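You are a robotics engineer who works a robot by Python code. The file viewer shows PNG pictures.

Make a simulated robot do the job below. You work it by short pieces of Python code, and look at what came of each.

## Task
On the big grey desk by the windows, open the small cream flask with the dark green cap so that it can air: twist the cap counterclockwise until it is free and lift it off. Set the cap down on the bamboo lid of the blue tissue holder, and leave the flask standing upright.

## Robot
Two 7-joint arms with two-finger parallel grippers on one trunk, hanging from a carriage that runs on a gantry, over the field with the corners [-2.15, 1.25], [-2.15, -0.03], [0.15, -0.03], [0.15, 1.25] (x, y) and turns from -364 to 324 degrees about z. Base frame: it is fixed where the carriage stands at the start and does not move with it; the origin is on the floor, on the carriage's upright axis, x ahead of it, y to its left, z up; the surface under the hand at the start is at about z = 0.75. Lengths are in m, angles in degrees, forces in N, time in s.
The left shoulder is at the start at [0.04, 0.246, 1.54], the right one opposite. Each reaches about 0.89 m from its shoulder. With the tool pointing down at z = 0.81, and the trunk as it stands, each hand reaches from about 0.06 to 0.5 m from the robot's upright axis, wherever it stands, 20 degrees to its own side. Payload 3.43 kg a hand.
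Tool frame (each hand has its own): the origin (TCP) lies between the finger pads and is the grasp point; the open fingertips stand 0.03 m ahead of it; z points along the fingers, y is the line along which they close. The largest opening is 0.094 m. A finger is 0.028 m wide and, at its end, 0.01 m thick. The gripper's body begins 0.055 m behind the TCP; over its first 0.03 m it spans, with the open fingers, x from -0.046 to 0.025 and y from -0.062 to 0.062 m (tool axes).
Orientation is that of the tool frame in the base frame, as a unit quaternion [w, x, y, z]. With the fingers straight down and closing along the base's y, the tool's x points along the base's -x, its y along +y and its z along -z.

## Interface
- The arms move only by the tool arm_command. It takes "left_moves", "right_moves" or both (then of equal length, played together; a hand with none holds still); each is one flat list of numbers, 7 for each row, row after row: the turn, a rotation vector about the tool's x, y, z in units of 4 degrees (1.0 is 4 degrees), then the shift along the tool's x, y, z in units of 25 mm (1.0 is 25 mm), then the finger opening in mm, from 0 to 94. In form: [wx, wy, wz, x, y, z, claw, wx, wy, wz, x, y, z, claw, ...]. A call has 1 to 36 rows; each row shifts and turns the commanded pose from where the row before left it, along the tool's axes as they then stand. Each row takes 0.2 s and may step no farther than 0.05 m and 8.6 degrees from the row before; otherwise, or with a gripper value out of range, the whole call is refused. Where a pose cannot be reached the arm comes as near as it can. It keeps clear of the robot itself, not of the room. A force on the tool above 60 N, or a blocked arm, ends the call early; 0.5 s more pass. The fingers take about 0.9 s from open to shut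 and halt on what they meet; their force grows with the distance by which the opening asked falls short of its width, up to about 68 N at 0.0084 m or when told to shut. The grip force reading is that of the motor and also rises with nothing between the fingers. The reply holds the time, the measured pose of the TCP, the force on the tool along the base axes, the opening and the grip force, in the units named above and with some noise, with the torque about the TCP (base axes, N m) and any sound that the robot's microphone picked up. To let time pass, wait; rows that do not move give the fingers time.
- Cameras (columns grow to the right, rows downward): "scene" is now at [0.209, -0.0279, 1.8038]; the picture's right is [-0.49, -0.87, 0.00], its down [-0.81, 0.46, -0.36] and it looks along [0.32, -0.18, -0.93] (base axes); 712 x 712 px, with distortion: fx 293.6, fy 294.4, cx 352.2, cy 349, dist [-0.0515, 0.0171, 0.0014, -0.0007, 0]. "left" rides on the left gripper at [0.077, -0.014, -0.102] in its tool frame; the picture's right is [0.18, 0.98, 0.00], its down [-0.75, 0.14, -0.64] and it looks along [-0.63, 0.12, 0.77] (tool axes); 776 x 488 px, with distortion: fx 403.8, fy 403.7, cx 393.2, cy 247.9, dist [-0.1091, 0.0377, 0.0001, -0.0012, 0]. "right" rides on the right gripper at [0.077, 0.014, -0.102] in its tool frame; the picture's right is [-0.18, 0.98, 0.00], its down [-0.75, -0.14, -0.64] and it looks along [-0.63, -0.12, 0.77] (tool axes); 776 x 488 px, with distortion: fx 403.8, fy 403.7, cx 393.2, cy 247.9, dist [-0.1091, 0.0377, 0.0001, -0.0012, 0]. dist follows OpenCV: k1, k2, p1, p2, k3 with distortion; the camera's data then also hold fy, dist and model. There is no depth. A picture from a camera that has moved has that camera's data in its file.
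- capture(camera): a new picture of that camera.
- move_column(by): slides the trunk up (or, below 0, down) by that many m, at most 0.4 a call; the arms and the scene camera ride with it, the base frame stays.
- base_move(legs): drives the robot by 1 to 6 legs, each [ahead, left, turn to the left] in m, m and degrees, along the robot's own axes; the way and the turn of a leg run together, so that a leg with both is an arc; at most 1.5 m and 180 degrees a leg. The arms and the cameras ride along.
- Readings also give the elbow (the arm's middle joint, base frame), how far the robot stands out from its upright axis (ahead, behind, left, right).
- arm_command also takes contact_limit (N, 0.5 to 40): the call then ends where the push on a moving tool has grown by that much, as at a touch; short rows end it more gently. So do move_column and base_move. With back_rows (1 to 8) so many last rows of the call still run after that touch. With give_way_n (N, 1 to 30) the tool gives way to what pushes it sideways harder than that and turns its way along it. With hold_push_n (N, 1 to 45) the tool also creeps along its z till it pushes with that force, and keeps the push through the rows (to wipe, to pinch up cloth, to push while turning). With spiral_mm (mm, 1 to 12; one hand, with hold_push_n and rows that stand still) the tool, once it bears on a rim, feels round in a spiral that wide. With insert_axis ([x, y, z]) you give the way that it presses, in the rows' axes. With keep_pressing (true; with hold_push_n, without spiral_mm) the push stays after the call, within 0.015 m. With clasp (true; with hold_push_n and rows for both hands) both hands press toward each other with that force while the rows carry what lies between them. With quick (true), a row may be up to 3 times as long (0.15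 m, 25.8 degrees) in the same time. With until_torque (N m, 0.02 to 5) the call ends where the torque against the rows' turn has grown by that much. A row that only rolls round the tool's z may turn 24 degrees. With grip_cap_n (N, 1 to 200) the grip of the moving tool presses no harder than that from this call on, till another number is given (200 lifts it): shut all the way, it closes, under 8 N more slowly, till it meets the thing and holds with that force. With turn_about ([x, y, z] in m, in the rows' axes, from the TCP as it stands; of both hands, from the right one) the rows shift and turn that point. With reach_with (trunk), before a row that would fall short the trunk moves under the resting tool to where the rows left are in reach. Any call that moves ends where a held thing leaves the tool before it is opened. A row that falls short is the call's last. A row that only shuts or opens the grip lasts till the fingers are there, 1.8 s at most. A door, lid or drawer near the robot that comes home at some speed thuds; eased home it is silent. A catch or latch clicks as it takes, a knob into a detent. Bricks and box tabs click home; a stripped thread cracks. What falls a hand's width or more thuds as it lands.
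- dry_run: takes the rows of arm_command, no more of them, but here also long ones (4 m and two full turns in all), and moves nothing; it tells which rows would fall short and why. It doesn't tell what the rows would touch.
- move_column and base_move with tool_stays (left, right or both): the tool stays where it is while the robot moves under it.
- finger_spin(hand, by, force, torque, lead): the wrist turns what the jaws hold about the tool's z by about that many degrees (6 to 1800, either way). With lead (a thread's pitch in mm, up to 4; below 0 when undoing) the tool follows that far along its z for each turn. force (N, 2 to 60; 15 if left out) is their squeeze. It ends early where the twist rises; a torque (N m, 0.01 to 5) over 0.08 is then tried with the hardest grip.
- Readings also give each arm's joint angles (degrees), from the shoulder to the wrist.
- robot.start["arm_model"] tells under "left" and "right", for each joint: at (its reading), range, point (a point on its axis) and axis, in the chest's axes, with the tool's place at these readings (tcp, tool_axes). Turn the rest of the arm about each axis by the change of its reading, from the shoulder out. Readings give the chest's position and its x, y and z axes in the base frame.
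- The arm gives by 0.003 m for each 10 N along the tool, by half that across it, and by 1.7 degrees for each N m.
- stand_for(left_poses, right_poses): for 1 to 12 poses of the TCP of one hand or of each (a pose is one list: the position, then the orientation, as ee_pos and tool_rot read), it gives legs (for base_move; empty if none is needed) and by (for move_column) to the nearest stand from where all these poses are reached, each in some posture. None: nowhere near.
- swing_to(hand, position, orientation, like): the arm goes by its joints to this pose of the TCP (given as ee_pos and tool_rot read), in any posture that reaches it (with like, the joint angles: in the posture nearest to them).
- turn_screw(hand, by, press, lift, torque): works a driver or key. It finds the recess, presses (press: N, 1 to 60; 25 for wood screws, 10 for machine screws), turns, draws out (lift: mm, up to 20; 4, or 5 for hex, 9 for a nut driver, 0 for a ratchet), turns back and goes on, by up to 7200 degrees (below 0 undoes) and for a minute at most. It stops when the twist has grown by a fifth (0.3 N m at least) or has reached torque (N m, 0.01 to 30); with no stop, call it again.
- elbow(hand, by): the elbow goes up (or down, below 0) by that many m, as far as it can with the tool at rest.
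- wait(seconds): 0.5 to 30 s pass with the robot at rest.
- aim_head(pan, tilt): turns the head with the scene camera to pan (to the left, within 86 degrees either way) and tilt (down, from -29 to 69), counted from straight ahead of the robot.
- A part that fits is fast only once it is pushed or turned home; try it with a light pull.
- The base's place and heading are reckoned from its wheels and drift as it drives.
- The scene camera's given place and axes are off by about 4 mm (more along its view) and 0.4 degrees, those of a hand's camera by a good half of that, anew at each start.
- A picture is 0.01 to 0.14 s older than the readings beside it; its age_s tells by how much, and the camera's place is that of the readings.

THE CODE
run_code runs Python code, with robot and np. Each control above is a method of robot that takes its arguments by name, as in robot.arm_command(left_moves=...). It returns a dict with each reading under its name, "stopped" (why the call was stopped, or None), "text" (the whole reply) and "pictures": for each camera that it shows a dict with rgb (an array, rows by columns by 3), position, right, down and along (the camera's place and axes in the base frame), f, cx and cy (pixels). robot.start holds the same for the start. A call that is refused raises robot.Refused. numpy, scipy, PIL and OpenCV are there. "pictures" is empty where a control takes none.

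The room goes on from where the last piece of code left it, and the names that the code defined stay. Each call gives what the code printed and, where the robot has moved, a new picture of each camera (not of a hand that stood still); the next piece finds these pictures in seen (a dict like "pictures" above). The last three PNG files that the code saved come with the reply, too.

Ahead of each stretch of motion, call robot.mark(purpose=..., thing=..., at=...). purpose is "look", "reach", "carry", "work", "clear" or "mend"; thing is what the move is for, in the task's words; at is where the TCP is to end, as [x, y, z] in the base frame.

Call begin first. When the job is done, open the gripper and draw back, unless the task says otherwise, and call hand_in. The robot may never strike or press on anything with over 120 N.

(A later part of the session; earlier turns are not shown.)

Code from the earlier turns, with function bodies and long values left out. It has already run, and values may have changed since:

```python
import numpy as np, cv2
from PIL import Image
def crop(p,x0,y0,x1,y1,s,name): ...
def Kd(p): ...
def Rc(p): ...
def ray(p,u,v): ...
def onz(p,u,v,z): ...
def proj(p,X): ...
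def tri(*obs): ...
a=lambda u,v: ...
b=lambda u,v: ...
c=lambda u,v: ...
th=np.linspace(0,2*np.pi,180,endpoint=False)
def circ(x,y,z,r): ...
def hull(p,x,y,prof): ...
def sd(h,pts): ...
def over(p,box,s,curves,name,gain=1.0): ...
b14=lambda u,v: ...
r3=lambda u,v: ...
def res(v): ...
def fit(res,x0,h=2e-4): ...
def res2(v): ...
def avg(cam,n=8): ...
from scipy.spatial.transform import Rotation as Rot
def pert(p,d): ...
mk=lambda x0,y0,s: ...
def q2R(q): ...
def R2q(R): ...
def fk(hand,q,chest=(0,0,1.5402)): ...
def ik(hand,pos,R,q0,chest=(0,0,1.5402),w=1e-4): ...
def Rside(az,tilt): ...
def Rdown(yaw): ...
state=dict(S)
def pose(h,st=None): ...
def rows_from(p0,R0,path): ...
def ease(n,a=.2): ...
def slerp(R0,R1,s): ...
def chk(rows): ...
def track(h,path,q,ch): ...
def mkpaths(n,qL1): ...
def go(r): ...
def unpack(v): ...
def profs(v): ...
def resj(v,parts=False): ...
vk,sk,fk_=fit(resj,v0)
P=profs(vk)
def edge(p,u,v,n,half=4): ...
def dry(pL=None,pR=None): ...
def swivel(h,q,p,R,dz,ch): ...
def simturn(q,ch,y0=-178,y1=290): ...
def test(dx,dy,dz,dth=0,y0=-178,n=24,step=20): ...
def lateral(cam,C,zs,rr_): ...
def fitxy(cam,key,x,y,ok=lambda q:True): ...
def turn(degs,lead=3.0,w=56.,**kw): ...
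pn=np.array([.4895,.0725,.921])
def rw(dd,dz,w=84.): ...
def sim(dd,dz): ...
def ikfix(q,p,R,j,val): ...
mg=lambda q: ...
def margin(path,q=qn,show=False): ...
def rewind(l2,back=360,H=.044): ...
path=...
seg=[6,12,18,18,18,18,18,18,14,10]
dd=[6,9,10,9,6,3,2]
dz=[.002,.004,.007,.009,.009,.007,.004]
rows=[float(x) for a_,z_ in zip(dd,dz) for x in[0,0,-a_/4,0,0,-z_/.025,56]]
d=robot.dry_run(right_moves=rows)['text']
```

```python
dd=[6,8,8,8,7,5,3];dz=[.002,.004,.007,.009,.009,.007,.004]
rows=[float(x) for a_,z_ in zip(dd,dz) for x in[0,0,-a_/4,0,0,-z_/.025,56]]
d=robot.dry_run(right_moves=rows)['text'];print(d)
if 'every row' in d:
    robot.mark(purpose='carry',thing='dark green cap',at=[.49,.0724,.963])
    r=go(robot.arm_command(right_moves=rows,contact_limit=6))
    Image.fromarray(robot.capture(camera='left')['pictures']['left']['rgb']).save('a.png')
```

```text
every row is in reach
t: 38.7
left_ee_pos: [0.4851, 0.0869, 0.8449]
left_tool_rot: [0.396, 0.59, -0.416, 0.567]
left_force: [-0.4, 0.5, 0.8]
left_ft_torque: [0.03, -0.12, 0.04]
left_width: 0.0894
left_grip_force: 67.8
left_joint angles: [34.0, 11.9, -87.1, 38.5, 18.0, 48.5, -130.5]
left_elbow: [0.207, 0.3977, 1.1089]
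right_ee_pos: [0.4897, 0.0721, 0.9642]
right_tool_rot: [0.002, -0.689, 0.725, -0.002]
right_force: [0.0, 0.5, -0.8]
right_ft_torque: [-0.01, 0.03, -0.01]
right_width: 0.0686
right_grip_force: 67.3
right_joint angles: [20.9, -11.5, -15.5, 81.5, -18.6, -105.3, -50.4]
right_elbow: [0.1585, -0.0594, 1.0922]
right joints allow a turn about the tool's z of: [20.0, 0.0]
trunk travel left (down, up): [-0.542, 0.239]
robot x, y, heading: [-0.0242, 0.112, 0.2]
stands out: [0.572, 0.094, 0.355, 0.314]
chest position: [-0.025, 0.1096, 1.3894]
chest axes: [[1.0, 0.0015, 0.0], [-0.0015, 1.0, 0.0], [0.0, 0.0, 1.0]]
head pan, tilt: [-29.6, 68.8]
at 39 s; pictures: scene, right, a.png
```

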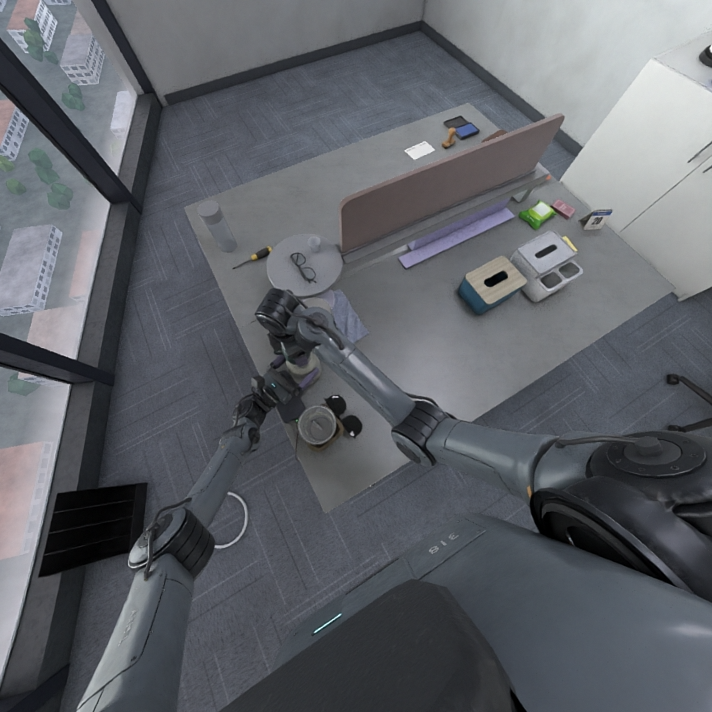

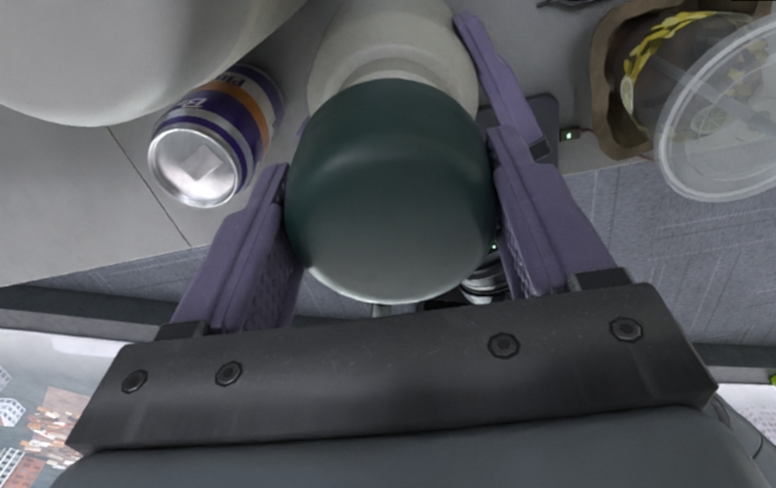

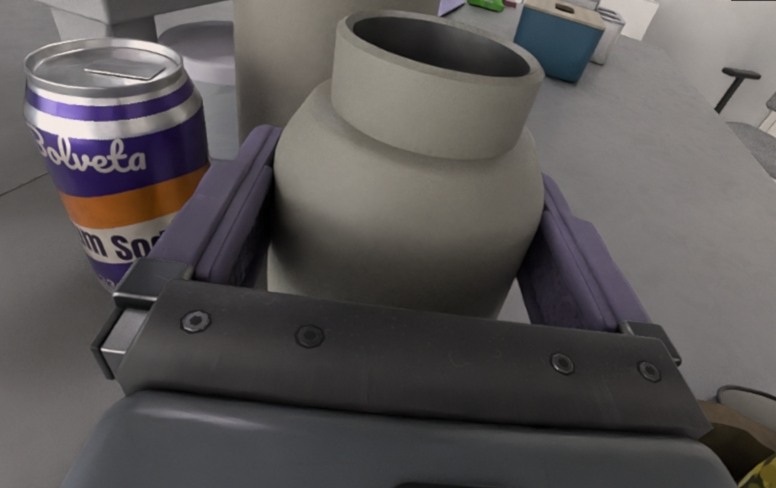

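```python
from scipy.interpolate import CubicSpline
pr,Rr_=pose('right');pl,Rl=pose('left');qn=np.array(state['right_joint angles']);ch=np.array(state['chest position'])
TALL=np.array([.5647,-.0179])
def clear(p,R):
    pts=[]
    for z in(.03,.01,-.01):
        for sy in(1,-1):
            for sx in(1,0,-1): pts.append([sx*(.014 if z>.02 else .02),sy*(.046 if z>.02 else .052),z])
    pts+=[[.036*np.cos(t),.036*np.sin(t),.034] for t in th[::10]]+[[-.06,-.015,.02]]
    W=p+np.array(pts)@R.T; dxy=np.linalg.norm(W[:,:2]-TALL,axis=1)-.046
    return np.hypot(np.maximum(dxy,0),np.maximum(W[:,2]-.952,0)).min()
PL=np.array([.4535,-.568,.965])
def carry(way,yaws,n=22):
    way=np.array(way);s=np.r_[0,np.cumsum(np.linalg.norm(np.diff(way,axis=0),axis=1))]
    from scipy.interpolate import PchipInterpolator as PI
    f=PI(s,way);g=PI(s,yaws);t=(np.arange(n)+.5)/n
    v=np.minimum(np.minimum(1,.12+t/.45),(1-t)/.2);ss=np.cumsum(v)/v.sum()*s[-1]
    return [(f(x),Rdown(float(g(x))),56.) for x in ss]
for name,way,yaws in[
 ('a',[pr,[.468,.045,.958],[.448,-.01,.95],[.455,-.10,.945],[.48,-.3,.955],PL],[87,85,80,70,45,20]),
 ('b',[pr,[.468,.045,.955],[.448,-.01,.94],[.455,-.10,.935],[.48,-.3,.95],PL],[87,87,87,80,55,30]),
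 ]:
    path=carry(way,yaws);print(name,chk(rows_from(pr,Rr_,path)),min(clear(p,R) for p,R,_ in path));margin(path,qn,show=True);print(dry(None,path))
```

```text
a (22, np.float64(5.339503146464787), np.float64(0.04126036453832321)) 0.013520607034968692
[  20.  -11.  -15.   83.  -19. -106.  -50.] -0.30009555627105716
[  18.  -11.  -15.   85.  -19. -106.  -50.] -0.40017035852983673
[  16.  -10.  -14.   88.  -19. -107.  -51.] -0.5002028709815048
[  14.   -9.  -13.   91.  -19. -107.  -51.] -0.5002324617324447
[  11.   -8.  -11.   94.  -19. -108.  -52.] -0.5002639584352522
[  10.   -7.   -8.   96.  -19. -108.  -52.] -0.10025402805695423
[  10.   -6.   -4.   97.  -18. -107.  -53.] 0.6997205548519726
[  10.   -5.    0.   97.  -17. -107.  -54.] 1.7996859137909318
[  10.   -4.    5.   97.  -16. -107.  -55.] 3.19965853108335
[  12.   -2.   10.   95.  -15. -107.  -56.] 5.199677521368435
[  14.   -1.   14.   93.  -14. -107.  -56.] 7.699694843331124
[  16.    1.   18.   91.  -12. -106.  -57.] 10.699701585761888
[  18.    4.   22.   88.  -11. -106.  -57.] 13.899702313500011
[  20.    6.   25.   85.  -11. -105.  -57.] 17.09969714846846
[  22.    9.   28.   81.  -10. -104.  -58.] 20.79967496735413
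[  24.   12.   31.   76.   -9. -103.  -58.] 24.899631450738553
[  26.   16.   33.   71.   -8. -101.  -58.] 29.399559136884314
[ 28.  20.  35.  65.  -8. -99. -58.] 34.2994414759829
[ 30.  24.  36.  60.  -7. -97. -59.] 38.69942556912432
[ 32.  26.  37.  55.  -7. -95. -59.] 42.09947991534886
[ 33.  28.  37.  52.  -7. -94. -59.] 44.2996259105766
[ 33.  29.  37.  51.  -7. -94. -59.] 44.99986388581928
every row is in reach
b (22, np.float64(5.535929554642265), np.float64(0.04143865565508927)) 0.013365795053806584
[  20.  -11.  -15.   83.  -19. -106.  -51.] -0.3000954272522084
[  18.  -11.  -15.   85.  -19. -106.  -51.] -0.40017453837655403
[  16.  -10.  -14.   87.  -20. -106.  -52.] -0.5002178801599622
[  14.   -9.  -12.   90.  -20. -106.  -53.] -0.6002672213366974
[  11.   -8.  -10.   93.  -21. -106.  -55.] -0.6003364225809467
[  10.   -7.   -7.   94.  -22. -106.  -58.] -0.4004032800709806
[   9.   -7.   -3.   95.  -22. -106.  -60.] 0.1996126643210351
[  10.   -6.    2.   95.  -22. -106.  -61.] 1.1996355654645414
[  10.   -5.    6.   95.  -21. -106.  -63.] 2.5995954574488507
[  12.   -3.   11.   94.  -20. -106.  -64.] 4.499646729898982
[  14.   -1.   15.   92.  -18. -106.  -64.] 7.099688909449033
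[  16.    1.   19.   90.  -17. -106.  -64.] 10.099704665371434
[  18.    3.   23.   87.  -16. -105.  -64.] 13.399704859521448
[  20.    6.   26.   84.  -15. -105.  -64.] 16.799695090084093
[  22.    9.   29.   80.  -14. -104.  -65.] 20.499673965102147
[  24.   12.   32.   76.  -13. -103.  -65.] 24.699630695709985
[  26.   16.   34.   71.  -12. -101.  -65.] 29.299557751966997
[ 28.  20.  36.  65. -11. -99. -65.] 34.39943870390399
[ 30.  24.  37.  59. -11. -97. -66.] 38.79942166904091
[ 32.  27.  37.  55. -10. -95. -66.] 42.29947554667598
[ 33.  28.  37.  52. -10. -94. -66.] 44.49962236206777
[ 33.  29.  37.  51. -10. -94. -66.] 45.29986252351775
every row is in reach
at 39 s; pictures: scene
```

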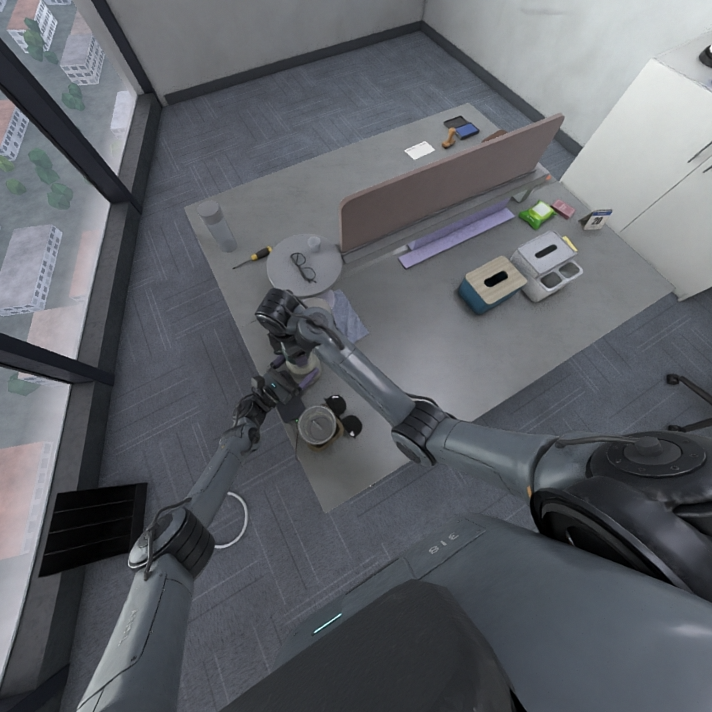

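```python
PL=np.array([.4215,-.568,.915])
for way in ([pr,[.462,.052,.958],[.438,-.005,.95],[.443,-.10,.945],[.45,-.3,.94],PL],[pr,[.464,.05,.956],[.442,-.008,.946],[.448,-.10,.942],[.455,-.3,.94],PL]):
    pathR=carry(way,[87,83,76,68,42,12],23)
    back=np.r_[[0]*4,np.cumsum([.002,.003,.004,.005,.006,.007,.008,.009,.010,.011,.012,.012,.012,.012,.010,.008,.005,.003,.001])]
    pathL=[(pl-Rl[:,2]*b_+[0,0,.025*(b_/back[-1])**1.5],Rl,94.) for b_ in back]
    cl=min(clear(p,R) for p,R,_ in pathR)
    d=dry(pathL+[pathL[-1]],pathR+[(PL-[0,0,.047],pathR[-1][1],56.)]);print(cl,d,len(pathL),back[-1])
    if 'every row' in d:break
rl,rr=rows_from(pl,Rl,pathL),rows_from(pr,Rr_,pathR);print(chk(rl),chk(rr))
if 'every row' in d and cl>.015:
    robot.mark(purpose='carry',thing='dark green cap',at=[float(x) for x in PL])
    r=go(robot.arm_command(left_moves=rl,right_moves=rr))
```

```text
0.023220867000495096 every row is in reach 23 0.13999999999999999
(23, np.float64(0.0), np.float64(0.012441275661326781)) (23, np.float64(5.555548217913096), np.float64(0.0397598901851471))
t: 43.8
left_ee_pos: [0.4369, 0.2181, 0.8762]
left_tool_rot: [0.396, 0.59, -0.417, 0.566]
left_force: [0.6, 0.5, -0.9]
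left_ft_torque: [-0.01, 0.0, 0.03]
left_width: 0.094
left_grip_force: 0.0
left_joint angles: [32.6, 36.8, -89.9, 64.7, 22.1, 46.7, -129.0]
left_elbow: [0.1709, 0.5325, 1.1449]
right_ee_pos: [0.4207, -0.5676, 0.9154]
right_tool_rot: [-0.003, -0.107, 0.994, 0.002]
right_force: [-0.4, -0.1, -0.8]
right_ft_torque: [0.02, -0.01, 0.0]
right_width: 0.0686
right_grip_force: 68.0
right_joint angles: [28.1, 26.8, 40.0, 51.1, -1.3, -89.4, -57.8]
right_elbow: [0.1738, -0.3065, 1.141]
left joints allow a turn about the tool's z of: [80.0, -360.0]
right joints allow a turn about the tool's z of: [300.0, -180.0]
trunk travel left (down, up): [-0.542, 0.239]
robot x, y, heading: [-0.0242, 0.112, 0.2]
stands out: [0.527, 0.094, 0.492, 0.733]
chest position: [-0.025, 0.1096, 1.3895]
chest axes: [[1.0, 0.0015, 0.0], [-0.0015, 1.0, 0.0001], [0.0, -0.0001, 1.0]]
head pan, tilt: [-29.6, 68.8]
at 44 s; pictures: scene, right, left
```

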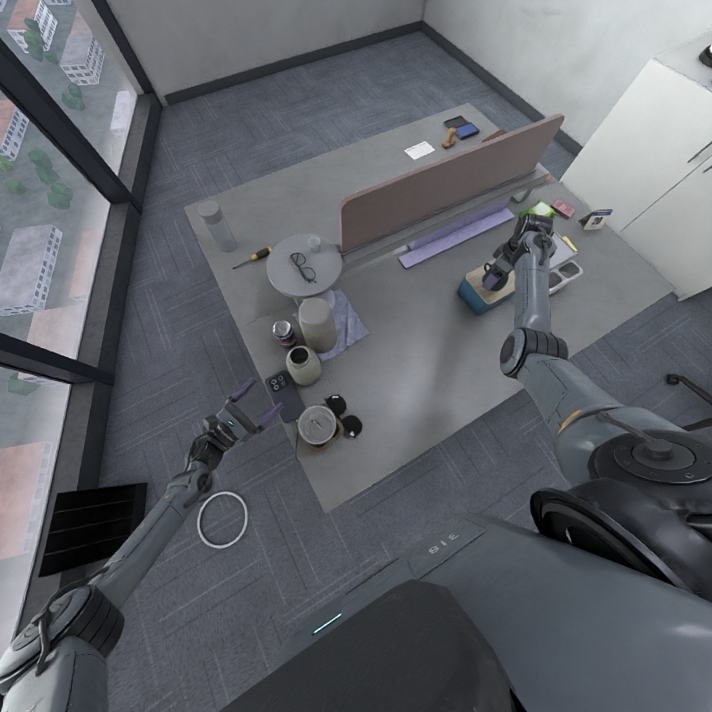

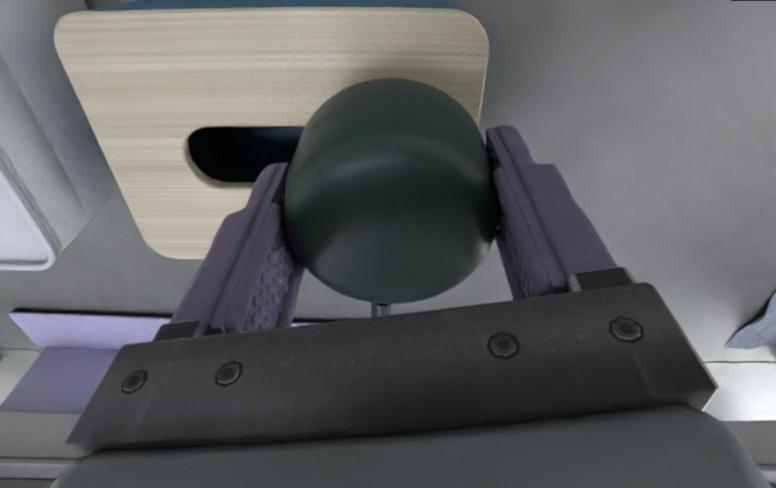

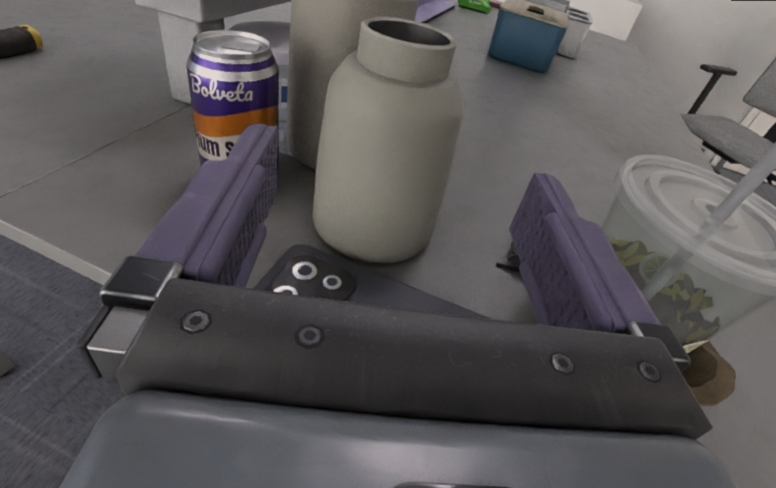

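```python
R5=avg('right',4);r5=pert(R5,vk[12:18]);pr,Rr_=pose('right')
for nm,uv in dict(near1=(100,10),near2=(280,8),near3=(440,9),right1=(489,50),right2=(482,110),left1=(60,50),left2=(140,232),far=(190,259),slot_end=(184,152),slot_near=(260,126),slot_far=(240,187)).items():
    print(nm,onz(r5,*uv,.84))
for uv in [(289,164),(486,128)]:
    o_,rv=ray(r5,*uv);o_=Rr_.T@(o_-pr);rv=Rr_.T@rv;print('right tip',o_+rv*(.03-o_[2])/rv[2])
over(r5,(0,0,600,300),2,[circ(.4215,-.568,.84,.035),circ(pr[0],pr[1],pr[2]-.0335,.035)],'a.png',1.2)
```

```text
near1 [ 0.3732 -0.6812  0.84  ]
near2 [ 0.3725 -0.6095  0.84  ]
near3 [ 0.3711 -0.5478  0.84  ]
right1 [ 0.3853 -0.5264  0.84  ]
right2 [ 0.4107 -0.5252  0.84  ]
left1 [ 0.3881 -0.7047  0.84  ]
left2 [ 0.4844 -0.7045  0.84  ]
far [ 0.5038 -0.6809  0.84  ]
slot_end [ 0.4347 -0.6642  0.84  ]
slot_near [ 0.4212 -0.6248  0.84  ]
slot_far [ 0.4539 -0.6405  0.84  ]
right tip [ 0.0117 -0.0324  0.03  ]
right tip [0.0129 0.0372 0.03  ]
at 44 s; pictures: a.png
```

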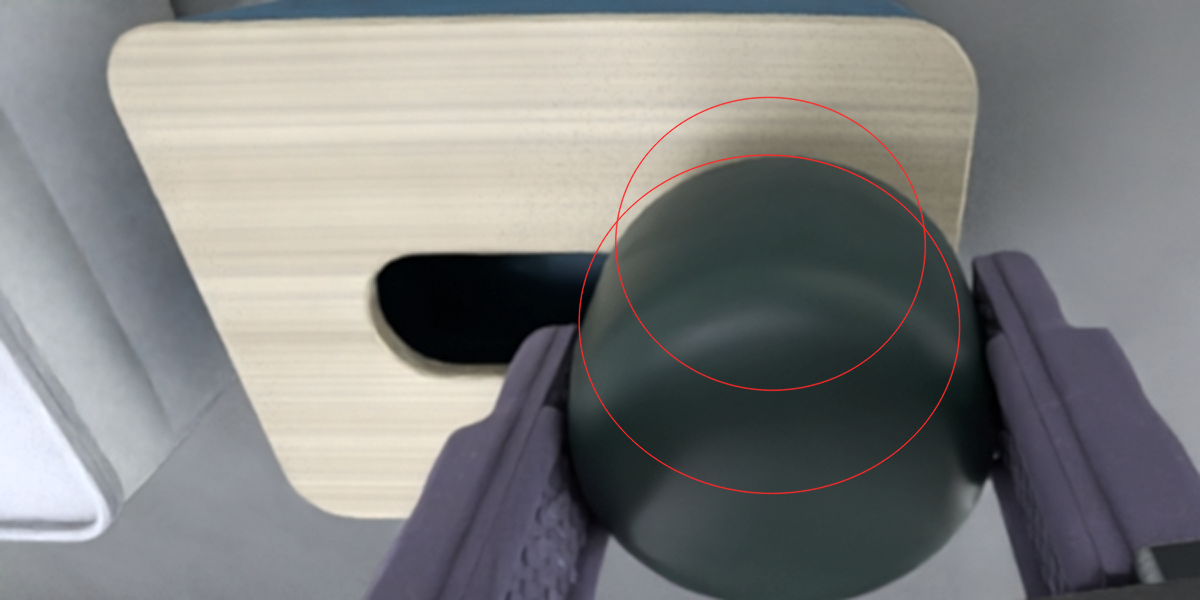

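```python
tgt=np.array([.4175,-.5705]);zs=pr[2]-np.cumsum([.005,.009,.009,.007,.004,.002,.002,.0015,.0015,.0015,.0015,.0015,.0015,.0015])
Rt=Rdown(12)
path=[(np.r_[pr[:2]+(tgt-pr[:2])*min(1,(i+1)/4),z],slerp(Rr_,Rt,min(1,(i+1)/4)),56.) for i,z in enumerate(zs)]
d=dry(None,path);print(d,zs[-1])
if 'every row' in d:
    robot.mark(purpose='carry',thing='dark green cap onto the bamboo lid of the blue tissue holder',at=[.4175,-.5705,.8735])
    r=go(robot.arm_command(right_moves=rows_from(pr,Rr_,path),contact_limit=2.5))
```

```text
every row is in reach 0.8669
t: 46.6
left_ee_pos: [0.437, 0.2178, 0.8762]
left_tool_rot: [0.396, 0.591, -0.417, 0.566]
left_force: [0.0, -0.3, -0.6]
left_ft_torque: [0.01, 0.01, 0.0]
left_width: 0.094
left_grip_force: 0.1
left_joint angles: [32.6, 36.7, -89.9, 64.7, 22.1, 46.7, -129.0]
left_elbow: [0.1709, 0.5325, 1.1449]
right_ee_pos: [0.4203, -0.5705, 0.8765]
right_tool_rot: [0.0, -0.104, 0.995, 0.0]
right_force: [-0.3, -0.1, 0.3]
right_ft_torque: [0.04, -0.01, 0.0]
right_width: 0.0686
right_grip_force: 68.3
right_joint angles: [29.2, 28.0, 39.8, 42.3, -1.5, -81.8, -57.5]
right_elbow: [0.1775, -0.3123, 1.1508]
right joints allow a turn about the tool's z of: [280.0, -170.0]
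trunk travel left (down, up): [-0.542, 0.239]
robot x, y, heading: [-0.0242, 0.112, 0.2]
stands out: [0.527, 0.094, 0.492, 0.735]
chest position: [-0.0249, 0.1096, 1.3895]
chest axes: [[1.0, 0.0015, 0.0], [-0.0015, 1.0, 0.0], [0.0, 0.0, 1.0]]
head pan, tilt: [-29.6, 68.8]
stopped in row 10 (right hand): the force on the tool changed by as much as was asked; the commanded pose now lies on the row's line, as far along as the tool got
at 47 s; pictures: scene, right
```

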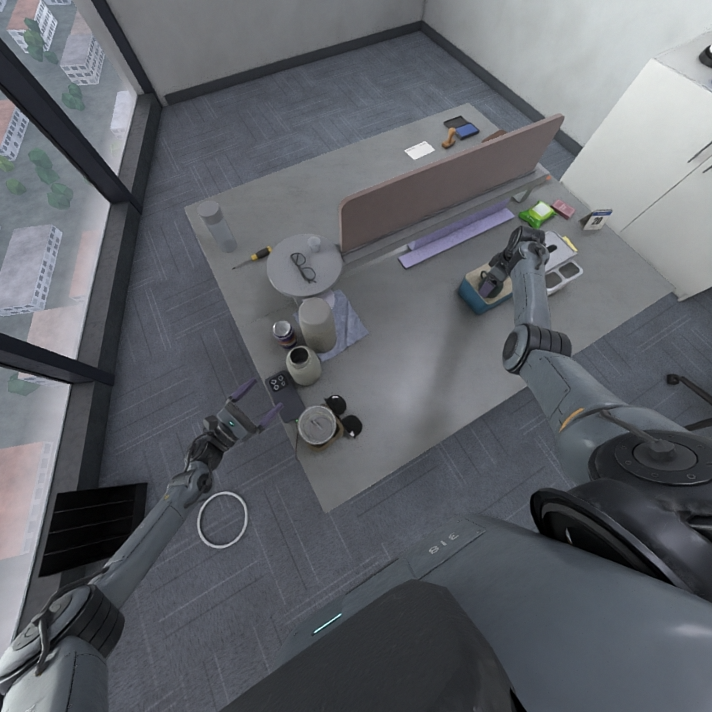

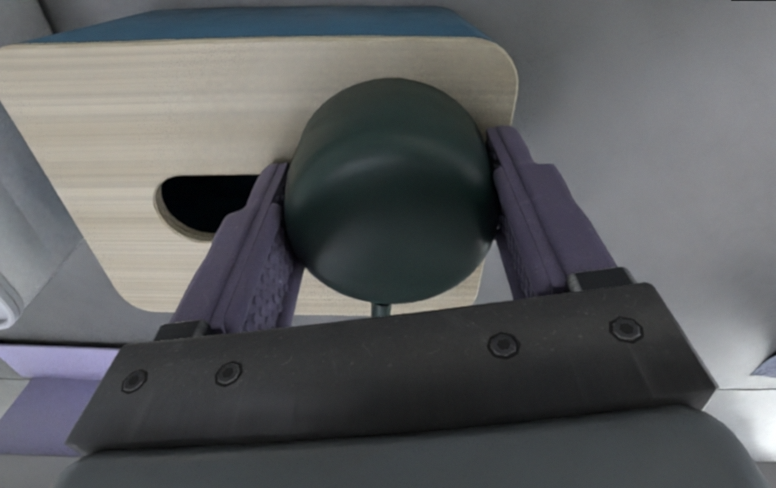

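```python
pr,Rr_=pose('right')
up=np.cumsum([0,0,0,.004,.010,.016,.022,.022,.016,.008,.002])
path=[(pr+[0,0,z],Rr_,88.) for z in up]
d=dry(None,path);print(d)
if 'every row' in d:
    robot.mark(purpose='clear',thing='dark green cap',at=[float(x) for x in path[-1][0]])
    r=go(robot.arm_command(right_moves=rows_from(pr,Rr_,path)))
    sc9,L9,R9=avg('scene',4),avg('left',4),avg('right',4)
    s9=pert(sc9,vk[:6])
    over(s9,(255,290,375,460),6,[hull(s9,*P[k]) for k in('body','tall')]+[circ(.3126,.1153,.8712,.05)],'a.png',1.3)
    over(sc9,(440,220,600,330),6,[],'b.png',1.3)
    l9=pert(L9,vk[6:12]);over(l9,(160,0,600,300),2,[hull(l9,*P['body'])],'c.png',1.2)
```

```text
every row is in reach
t: 49.5
left_ee_pos: [0.437, 0.2179, 0.8762]
left_tool_rot: [0.396, 0.591, -0.417, 0.566]
left_force: [0.2, -0.6, 0.0]
left_ft_torque: [-0.02, 0.0, 0.03]
left_width: 0.094
left_grip_force: 0.1
left_joint angles: [32.6, 36.8, -89.9, 64.7, 22.1, 46.7, -129.0]
left_elbow: [0.1709, 0.5325, 1.1449]
right_ee_pos: [0.4195, -0.5702, 0.976]
right_tool_rot: [0.0, -0.104, 0.995, 0.0]
right_force: [0.6, 0.1, -0.1]
right_ft_torque: [-0.03, 0.02, -0.03]
right_width: 0.0874
right_grip_force: 0.1
right_joint angles: [27.6, 26.5, 41.2, 61.6, -2.6, -99.1, -56.9]
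right_elbow: [0.1745, -0.3044, 1.1411]
right joints allow a turn about the tool's z of: [320.0, -190.0]
trunk travel left (down, up): [-0.542, 0.239]
robot x, y, heading: [-0.0242, 0.112, 0.2]
stands out: [0.527, 0.094, 0.492, 0.741]
chest position: [-0.0249, 0.1096, 1.3895]
chest axes: [[1.0, 0.0015, 0.0], [-0.0015, 1.0, 0.0], [0.0, 0.0, 1.0]]
head pan, tilt: [-29.6, 68.8]
at 49 s; pictures: scene, right, a.png, b.png, c.png
```

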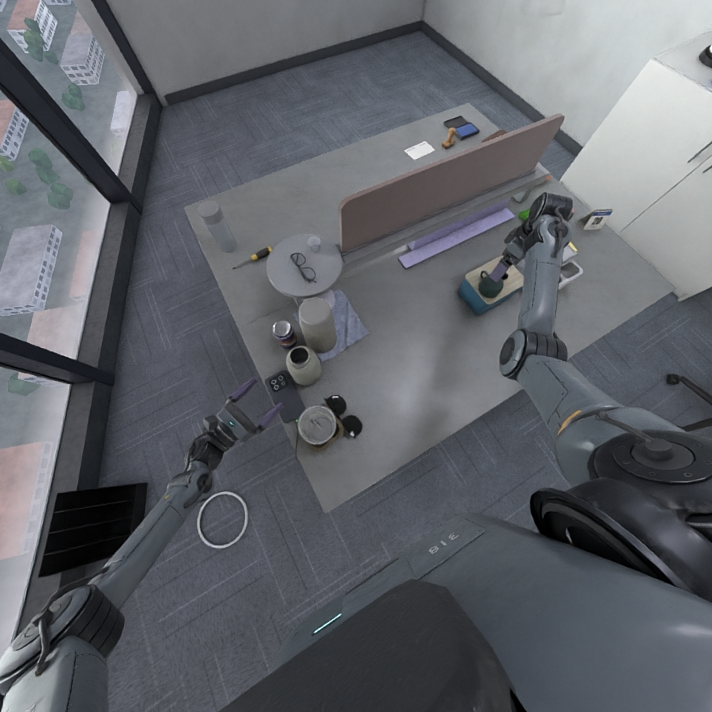

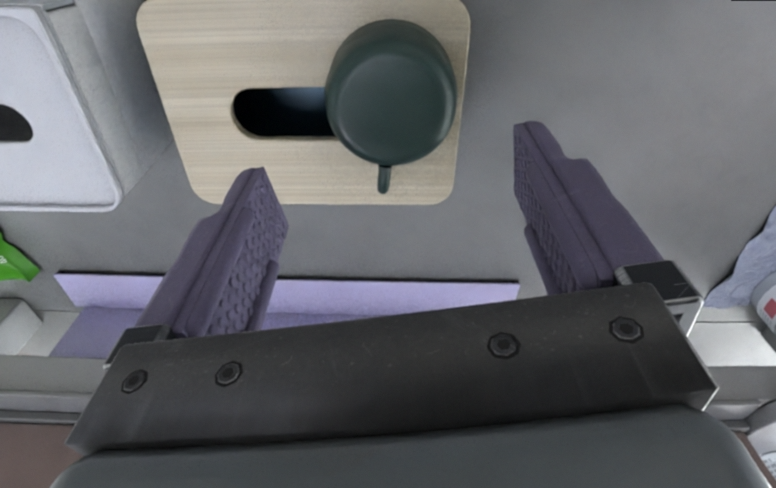

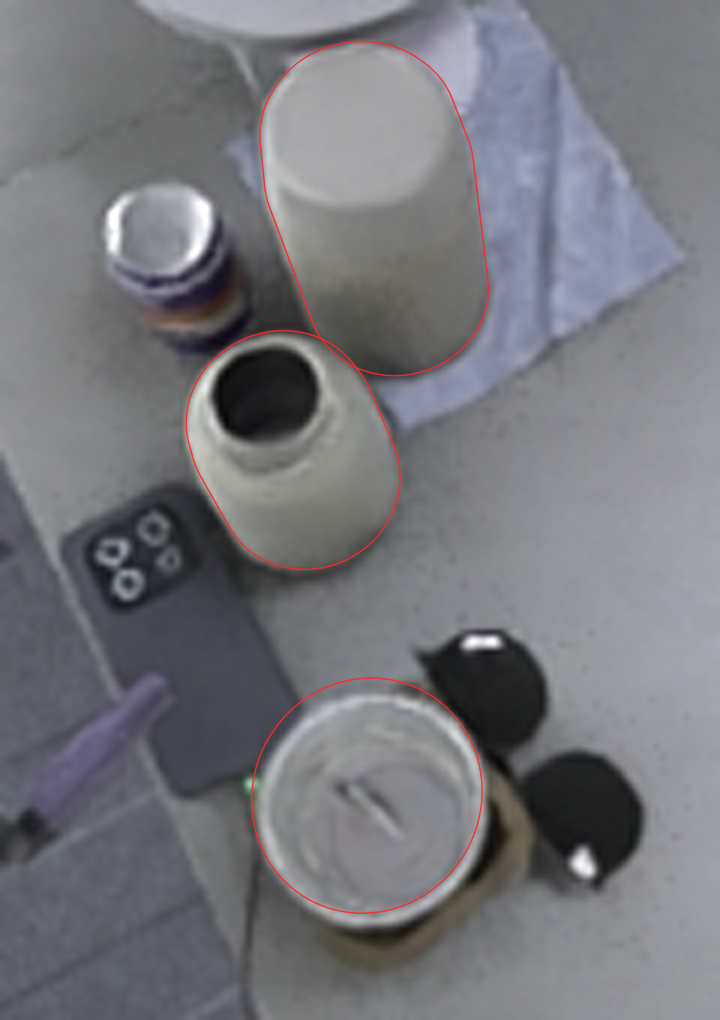

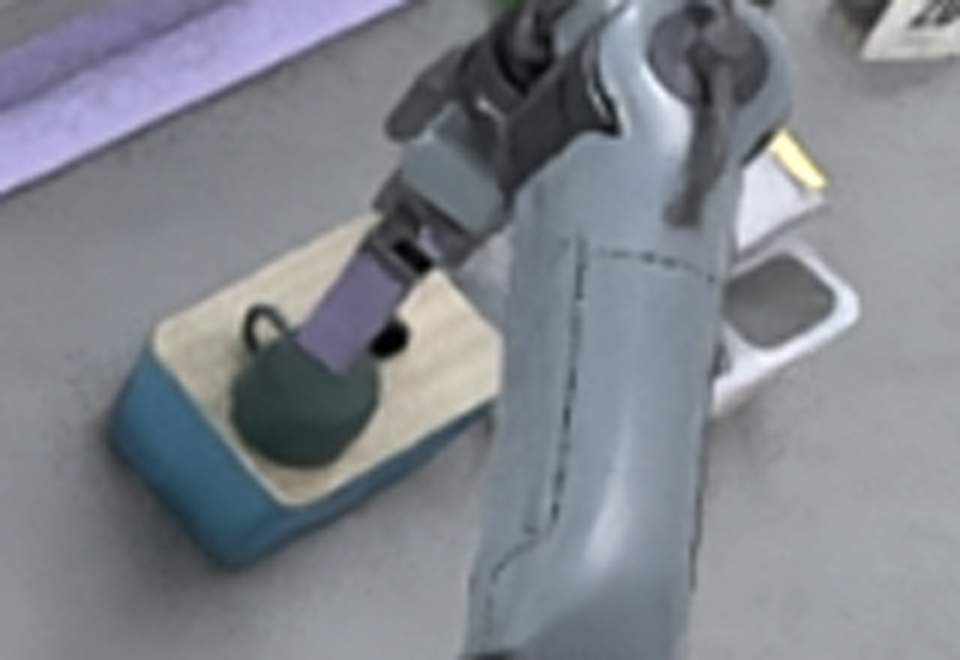

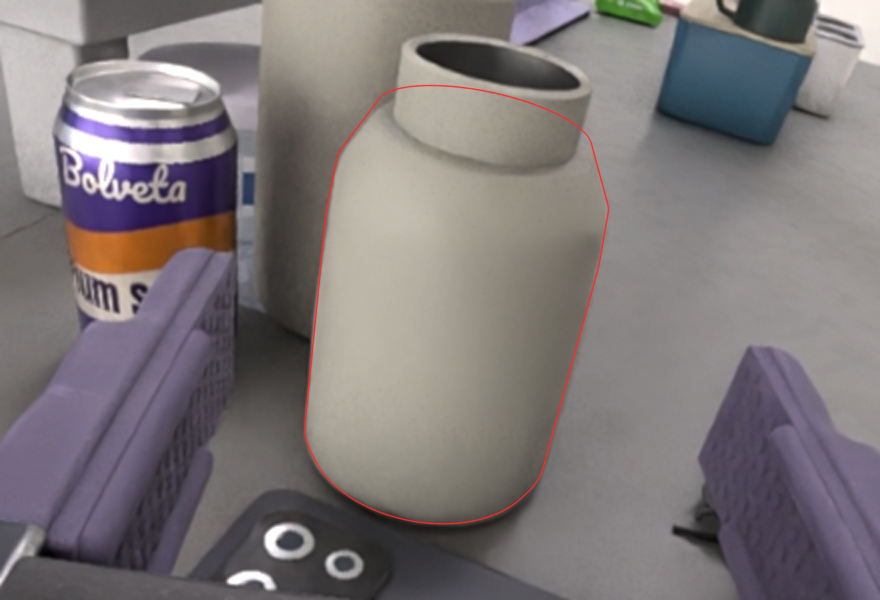

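Request:
hand_in()

```text
Handed in.
```

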